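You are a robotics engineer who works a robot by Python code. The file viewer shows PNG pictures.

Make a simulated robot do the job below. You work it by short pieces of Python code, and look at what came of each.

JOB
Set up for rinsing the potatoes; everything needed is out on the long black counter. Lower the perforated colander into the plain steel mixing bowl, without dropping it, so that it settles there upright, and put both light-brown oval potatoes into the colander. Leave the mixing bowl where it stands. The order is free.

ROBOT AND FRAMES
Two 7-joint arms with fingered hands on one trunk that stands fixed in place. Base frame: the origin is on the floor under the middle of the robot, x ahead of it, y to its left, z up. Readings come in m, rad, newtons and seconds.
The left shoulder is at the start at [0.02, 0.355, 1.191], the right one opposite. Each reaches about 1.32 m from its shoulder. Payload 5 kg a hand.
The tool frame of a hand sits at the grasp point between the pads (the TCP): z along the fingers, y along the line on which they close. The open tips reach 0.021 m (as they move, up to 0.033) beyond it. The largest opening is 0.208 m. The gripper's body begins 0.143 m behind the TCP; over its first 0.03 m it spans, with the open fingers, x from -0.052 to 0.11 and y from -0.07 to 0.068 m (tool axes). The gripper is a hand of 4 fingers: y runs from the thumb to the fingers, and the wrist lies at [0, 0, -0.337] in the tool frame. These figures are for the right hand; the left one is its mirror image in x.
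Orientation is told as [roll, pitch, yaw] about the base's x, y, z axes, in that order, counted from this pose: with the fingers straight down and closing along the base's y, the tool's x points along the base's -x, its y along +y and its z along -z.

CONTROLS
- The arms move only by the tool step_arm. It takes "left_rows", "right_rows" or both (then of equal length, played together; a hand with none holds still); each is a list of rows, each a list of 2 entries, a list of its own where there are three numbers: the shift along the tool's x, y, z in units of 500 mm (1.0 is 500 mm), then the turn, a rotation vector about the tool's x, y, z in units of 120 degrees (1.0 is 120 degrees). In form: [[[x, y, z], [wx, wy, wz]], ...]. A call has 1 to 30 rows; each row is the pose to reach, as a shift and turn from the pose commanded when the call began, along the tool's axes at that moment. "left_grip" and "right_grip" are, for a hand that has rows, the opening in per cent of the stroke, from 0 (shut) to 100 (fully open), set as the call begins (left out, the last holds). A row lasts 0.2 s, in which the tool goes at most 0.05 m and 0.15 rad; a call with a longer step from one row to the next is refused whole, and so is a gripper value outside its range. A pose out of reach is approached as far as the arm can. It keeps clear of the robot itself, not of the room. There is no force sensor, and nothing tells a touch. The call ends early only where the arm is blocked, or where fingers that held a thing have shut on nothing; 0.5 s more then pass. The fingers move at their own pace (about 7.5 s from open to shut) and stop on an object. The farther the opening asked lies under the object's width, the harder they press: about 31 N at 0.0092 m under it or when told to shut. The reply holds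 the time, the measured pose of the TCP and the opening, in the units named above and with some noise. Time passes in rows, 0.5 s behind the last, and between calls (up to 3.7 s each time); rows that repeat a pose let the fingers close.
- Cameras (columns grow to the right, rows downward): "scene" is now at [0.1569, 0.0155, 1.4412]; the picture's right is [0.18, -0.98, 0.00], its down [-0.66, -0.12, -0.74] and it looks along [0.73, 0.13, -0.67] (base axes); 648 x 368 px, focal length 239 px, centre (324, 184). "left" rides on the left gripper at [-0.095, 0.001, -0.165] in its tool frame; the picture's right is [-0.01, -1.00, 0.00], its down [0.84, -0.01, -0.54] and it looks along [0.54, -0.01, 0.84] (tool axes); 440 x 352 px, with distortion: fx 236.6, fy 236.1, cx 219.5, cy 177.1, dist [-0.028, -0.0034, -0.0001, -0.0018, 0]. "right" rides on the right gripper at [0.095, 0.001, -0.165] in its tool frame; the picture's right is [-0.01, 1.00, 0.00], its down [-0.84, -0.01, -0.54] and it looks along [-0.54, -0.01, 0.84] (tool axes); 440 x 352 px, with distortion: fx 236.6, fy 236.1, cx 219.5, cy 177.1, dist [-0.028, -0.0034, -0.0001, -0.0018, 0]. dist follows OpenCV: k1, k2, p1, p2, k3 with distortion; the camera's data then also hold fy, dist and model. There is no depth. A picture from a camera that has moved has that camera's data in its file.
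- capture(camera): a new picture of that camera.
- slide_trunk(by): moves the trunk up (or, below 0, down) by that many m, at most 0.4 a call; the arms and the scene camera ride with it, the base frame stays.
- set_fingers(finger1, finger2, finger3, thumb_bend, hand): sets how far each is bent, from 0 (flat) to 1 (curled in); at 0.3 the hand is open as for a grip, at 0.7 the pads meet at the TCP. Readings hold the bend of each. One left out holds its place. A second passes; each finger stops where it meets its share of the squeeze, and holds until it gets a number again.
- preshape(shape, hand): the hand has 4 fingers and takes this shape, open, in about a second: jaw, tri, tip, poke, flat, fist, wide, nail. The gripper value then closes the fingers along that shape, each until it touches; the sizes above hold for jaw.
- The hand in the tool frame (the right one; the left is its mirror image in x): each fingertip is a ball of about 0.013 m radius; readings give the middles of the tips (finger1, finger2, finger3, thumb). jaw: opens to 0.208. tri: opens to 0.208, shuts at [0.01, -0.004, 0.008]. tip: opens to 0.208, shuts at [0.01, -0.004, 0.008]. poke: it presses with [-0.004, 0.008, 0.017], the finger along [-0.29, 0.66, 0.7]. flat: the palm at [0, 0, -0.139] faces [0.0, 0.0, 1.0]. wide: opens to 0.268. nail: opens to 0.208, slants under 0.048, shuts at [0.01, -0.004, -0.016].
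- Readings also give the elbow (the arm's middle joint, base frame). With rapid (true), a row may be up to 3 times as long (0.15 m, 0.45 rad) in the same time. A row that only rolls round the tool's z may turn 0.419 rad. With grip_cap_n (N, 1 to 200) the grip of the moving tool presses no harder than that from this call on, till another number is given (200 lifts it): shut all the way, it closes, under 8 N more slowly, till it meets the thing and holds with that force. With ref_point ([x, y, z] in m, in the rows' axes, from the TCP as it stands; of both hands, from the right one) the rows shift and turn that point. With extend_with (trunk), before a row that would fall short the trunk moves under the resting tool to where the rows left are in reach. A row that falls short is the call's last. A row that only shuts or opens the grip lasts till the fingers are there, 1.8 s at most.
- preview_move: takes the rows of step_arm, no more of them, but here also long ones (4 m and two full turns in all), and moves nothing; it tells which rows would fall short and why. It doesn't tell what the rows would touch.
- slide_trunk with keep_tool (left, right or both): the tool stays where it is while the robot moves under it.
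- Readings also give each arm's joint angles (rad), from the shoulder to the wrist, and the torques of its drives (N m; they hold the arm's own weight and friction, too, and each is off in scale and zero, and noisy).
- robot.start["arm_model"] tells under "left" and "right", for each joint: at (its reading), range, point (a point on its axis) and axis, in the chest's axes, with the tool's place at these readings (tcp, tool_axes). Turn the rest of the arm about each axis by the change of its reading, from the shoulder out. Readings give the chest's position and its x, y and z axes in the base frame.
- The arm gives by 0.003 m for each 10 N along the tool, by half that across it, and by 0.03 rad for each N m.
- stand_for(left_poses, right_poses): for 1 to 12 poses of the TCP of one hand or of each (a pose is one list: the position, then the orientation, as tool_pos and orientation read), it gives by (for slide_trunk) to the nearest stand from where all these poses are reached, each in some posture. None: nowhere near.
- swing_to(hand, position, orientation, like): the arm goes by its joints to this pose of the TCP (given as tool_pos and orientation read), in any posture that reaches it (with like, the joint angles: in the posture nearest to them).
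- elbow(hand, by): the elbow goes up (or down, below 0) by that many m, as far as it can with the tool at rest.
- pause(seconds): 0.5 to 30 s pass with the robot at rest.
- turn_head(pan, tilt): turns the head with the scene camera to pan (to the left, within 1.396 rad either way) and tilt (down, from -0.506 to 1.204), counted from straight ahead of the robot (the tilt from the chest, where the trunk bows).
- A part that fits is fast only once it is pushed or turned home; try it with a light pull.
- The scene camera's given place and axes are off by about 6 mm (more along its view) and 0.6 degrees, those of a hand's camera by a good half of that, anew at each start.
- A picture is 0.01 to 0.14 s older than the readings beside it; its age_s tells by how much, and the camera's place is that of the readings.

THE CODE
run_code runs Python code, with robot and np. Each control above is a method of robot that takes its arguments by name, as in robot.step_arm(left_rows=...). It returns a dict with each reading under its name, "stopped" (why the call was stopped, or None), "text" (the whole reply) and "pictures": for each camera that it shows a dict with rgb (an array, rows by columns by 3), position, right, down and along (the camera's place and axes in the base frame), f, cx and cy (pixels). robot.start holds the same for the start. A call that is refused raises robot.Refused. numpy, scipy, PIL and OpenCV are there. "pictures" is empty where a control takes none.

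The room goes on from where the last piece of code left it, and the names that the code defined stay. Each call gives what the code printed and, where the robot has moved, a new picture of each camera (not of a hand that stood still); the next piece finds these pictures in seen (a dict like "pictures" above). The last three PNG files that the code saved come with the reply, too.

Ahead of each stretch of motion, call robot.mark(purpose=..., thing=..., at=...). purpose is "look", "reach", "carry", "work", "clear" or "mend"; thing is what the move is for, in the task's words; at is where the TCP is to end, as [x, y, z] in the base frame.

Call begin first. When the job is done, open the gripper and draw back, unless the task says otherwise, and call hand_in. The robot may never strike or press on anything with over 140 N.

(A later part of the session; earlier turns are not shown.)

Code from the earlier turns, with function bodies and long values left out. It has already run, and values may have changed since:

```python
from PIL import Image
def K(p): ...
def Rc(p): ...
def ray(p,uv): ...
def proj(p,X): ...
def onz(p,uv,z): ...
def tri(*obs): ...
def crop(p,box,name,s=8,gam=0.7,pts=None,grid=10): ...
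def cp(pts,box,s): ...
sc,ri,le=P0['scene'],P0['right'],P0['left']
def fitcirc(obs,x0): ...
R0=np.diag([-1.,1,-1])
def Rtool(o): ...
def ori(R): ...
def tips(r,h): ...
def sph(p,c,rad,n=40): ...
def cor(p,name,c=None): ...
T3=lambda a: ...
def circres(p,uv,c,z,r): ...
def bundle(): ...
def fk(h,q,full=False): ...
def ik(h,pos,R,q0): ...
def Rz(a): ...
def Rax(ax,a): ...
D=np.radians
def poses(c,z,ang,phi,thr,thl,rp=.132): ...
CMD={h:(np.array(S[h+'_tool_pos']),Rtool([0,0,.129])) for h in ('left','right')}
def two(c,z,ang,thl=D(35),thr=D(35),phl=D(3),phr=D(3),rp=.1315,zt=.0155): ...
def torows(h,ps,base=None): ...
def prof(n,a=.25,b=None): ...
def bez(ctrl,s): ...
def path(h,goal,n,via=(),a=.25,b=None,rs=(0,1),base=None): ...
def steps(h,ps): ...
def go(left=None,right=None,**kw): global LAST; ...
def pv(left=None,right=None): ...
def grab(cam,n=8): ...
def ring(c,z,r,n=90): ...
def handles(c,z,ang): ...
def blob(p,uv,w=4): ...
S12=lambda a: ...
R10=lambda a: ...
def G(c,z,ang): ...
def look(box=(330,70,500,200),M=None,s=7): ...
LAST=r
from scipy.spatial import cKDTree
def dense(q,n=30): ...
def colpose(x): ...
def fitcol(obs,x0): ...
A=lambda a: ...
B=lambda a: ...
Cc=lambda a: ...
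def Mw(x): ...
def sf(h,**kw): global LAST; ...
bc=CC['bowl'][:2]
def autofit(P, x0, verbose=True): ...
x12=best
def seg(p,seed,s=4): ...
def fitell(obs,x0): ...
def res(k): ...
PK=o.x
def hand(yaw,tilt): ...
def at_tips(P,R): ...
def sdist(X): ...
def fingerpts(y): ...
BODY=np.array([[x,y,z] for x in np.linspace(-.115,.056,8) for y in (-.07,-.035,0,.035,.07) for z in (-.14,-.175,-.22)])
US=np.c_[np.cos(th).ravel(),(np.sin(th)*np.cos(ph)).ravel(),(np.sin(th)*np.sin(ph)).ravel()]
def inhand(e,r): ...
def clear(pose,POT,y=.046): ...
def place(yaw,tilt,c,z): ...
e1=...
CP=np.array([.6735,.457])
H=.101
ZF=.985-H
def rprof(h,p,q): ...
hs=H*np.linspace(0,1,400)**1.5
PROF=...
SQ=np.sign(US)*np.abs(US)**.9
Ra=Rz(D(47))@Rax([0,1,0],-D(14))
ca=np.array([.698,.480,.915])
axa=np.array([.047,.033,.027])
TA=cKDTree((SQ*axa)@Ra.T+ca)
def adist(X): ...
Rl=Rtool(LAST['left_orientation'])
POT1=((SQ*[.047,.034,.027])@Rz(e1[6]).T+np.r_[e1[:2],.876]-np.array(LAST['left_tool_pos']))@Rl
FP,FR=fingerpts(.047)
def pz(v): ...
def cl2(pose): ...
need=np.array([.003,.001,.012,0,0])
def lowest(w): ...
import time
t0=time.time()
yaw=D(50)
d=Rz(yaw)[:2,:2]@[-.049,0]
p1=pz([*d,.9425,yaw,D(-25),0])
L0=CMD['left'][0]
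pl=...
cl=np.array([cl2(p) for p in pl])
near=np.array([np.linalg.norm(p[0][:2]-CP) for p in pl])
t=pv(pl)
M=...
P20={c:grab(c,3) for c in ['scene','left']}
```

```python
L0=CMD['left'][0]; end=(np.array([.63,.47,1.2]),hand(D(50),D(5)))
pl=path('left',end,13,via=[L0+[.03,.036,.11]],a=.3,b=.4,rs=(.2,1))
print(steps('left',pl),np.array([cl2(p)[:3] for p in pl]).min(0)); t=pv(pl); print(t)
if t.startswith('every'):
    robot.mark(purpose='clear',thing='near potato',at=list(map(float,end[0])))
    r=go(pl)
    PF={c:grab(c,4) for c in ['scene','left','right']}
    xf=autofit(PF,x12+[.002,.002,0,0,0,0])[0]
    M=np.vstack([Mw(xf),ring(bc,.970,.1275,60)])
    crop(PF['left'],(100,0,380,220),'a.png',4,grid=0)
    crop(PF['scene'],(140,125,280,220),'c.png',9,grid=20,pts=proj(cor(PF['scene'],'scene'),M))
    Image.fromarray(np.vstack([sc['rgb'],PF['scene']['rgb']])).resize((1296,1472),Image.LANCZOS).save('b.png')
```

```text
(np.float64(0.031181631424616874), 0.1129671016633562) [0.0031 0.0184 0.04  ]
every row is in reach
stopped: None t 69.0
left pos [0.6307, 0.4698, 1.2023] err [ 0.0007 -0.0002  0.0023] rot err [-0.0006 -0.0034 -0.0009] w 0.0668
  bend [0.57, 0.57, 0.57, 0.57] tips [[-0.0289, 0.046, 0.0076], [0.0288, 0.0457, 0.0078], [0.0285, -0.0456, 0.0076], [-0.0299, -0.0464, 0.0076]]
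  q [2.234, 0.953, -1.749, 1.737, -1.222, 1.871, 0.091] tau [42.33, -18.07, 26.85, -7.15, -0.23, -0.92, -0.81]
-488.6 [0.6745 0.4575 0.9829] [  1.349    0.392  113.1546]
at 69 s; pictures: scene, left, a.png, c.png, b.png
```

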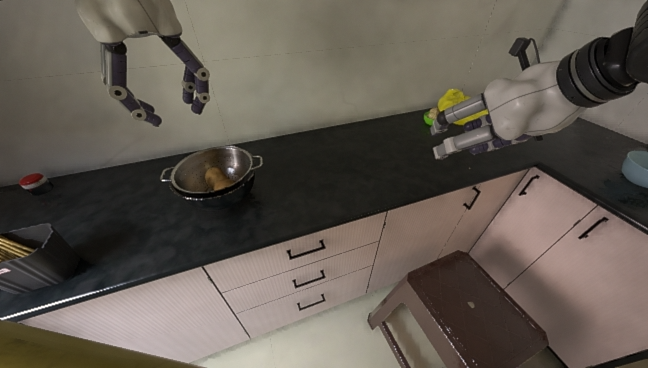

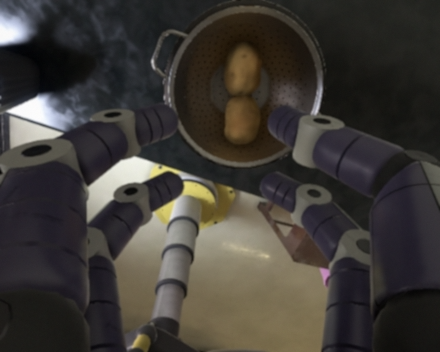

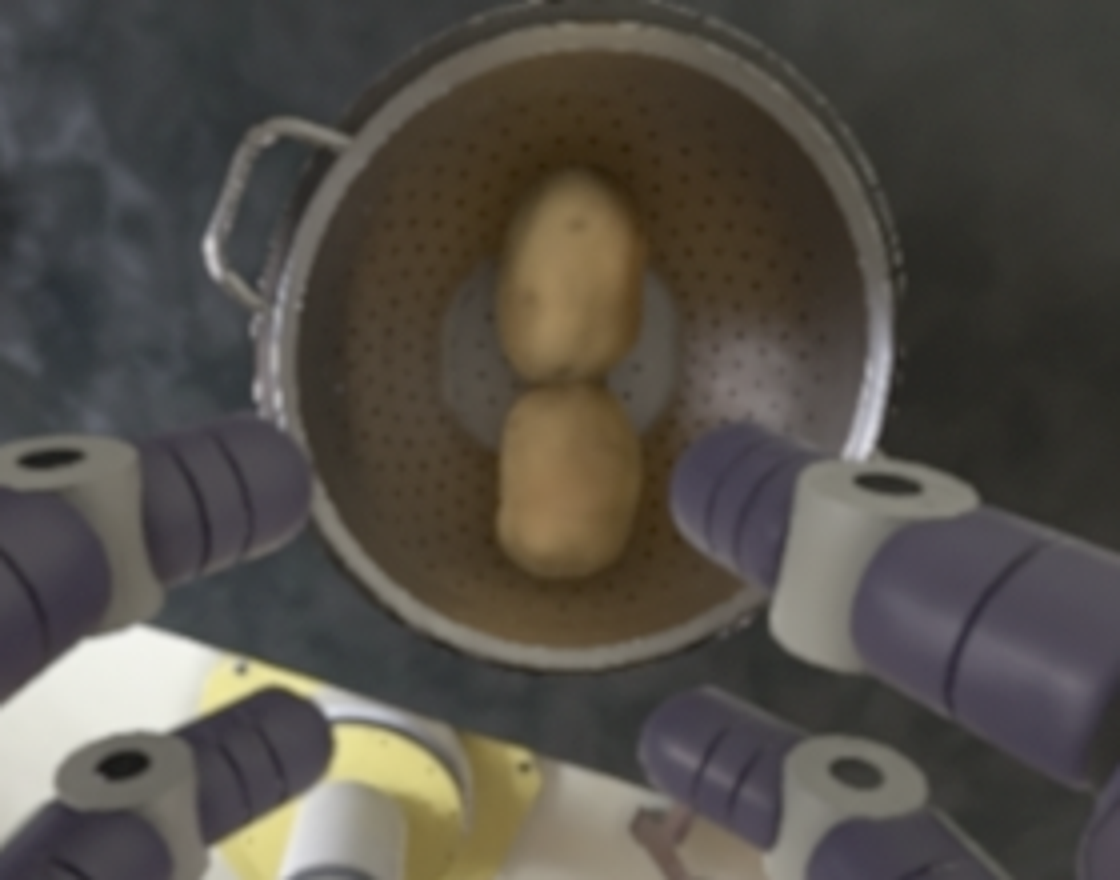

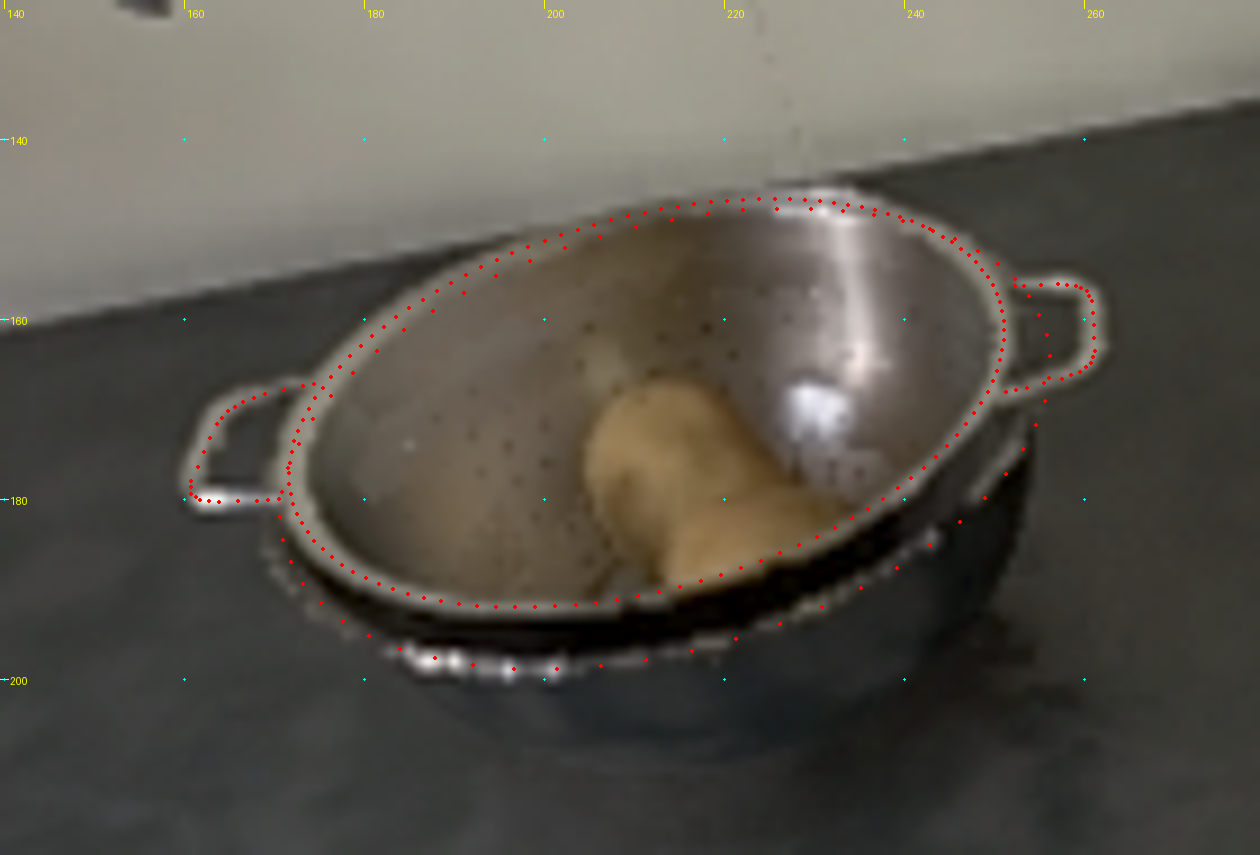

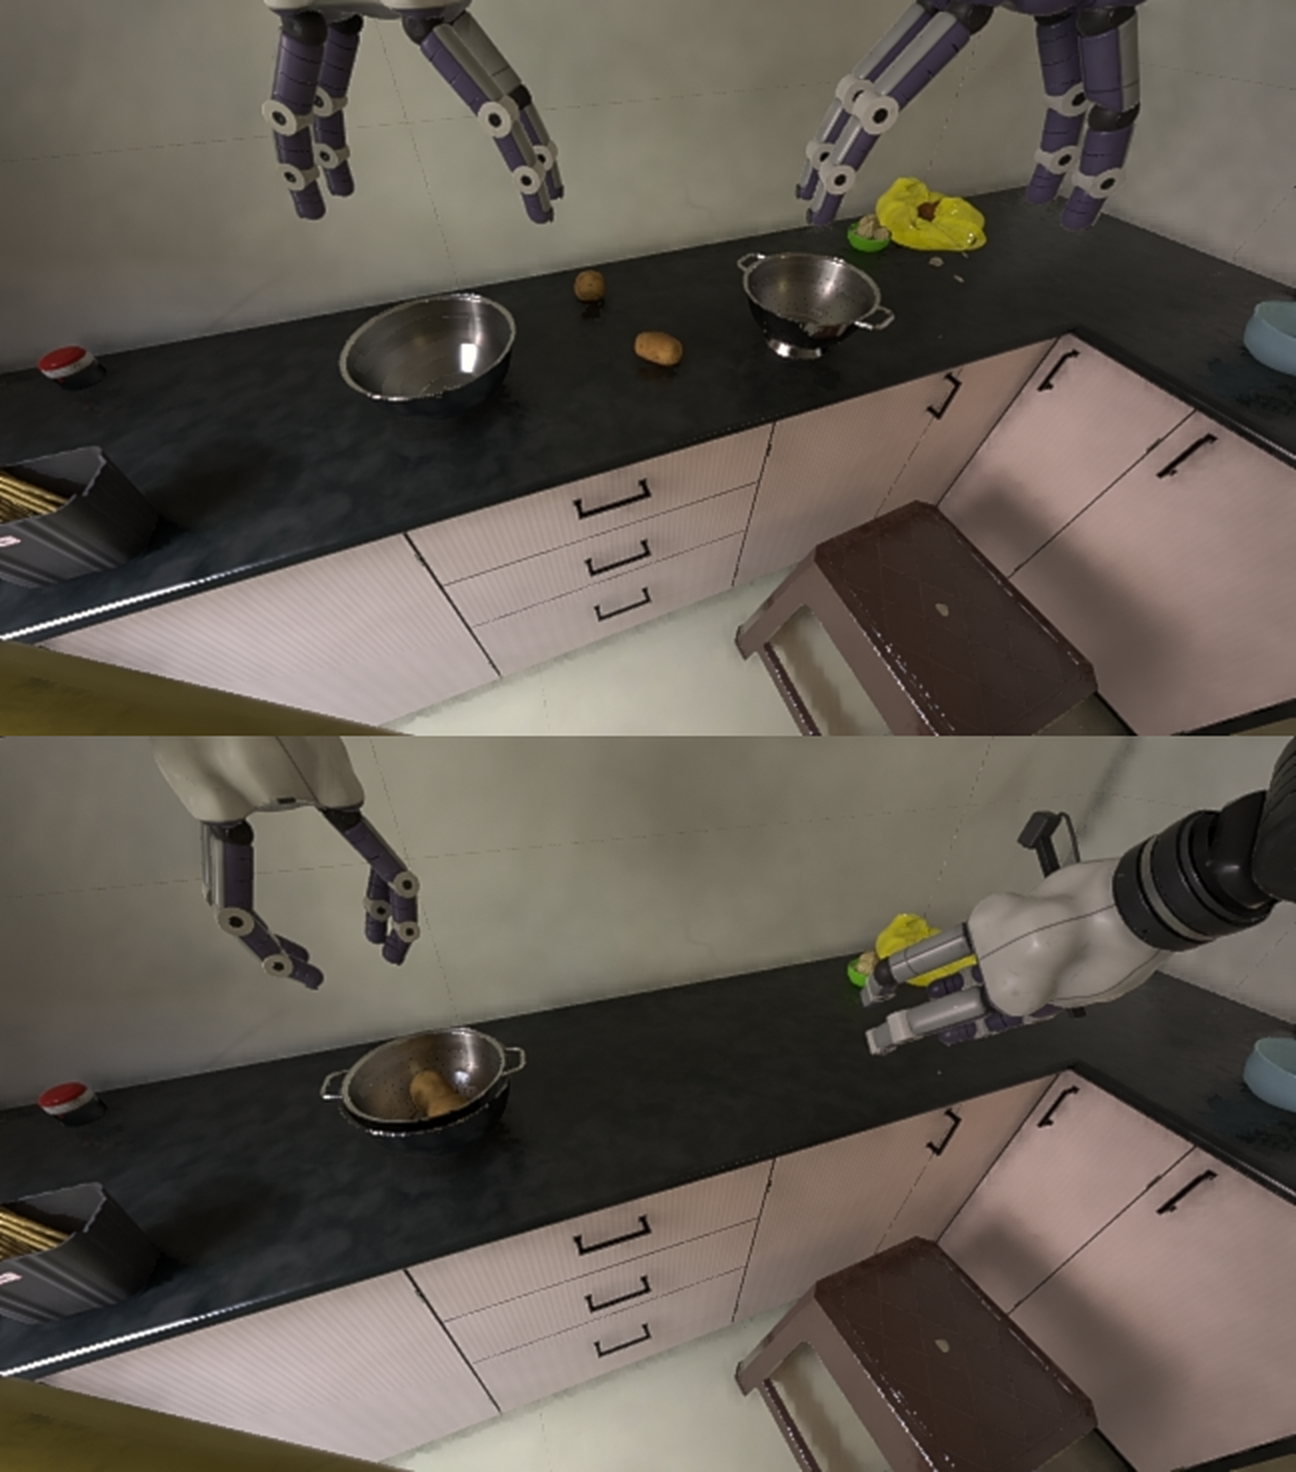

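Request:
hand_in()

```text
Handed in.
```

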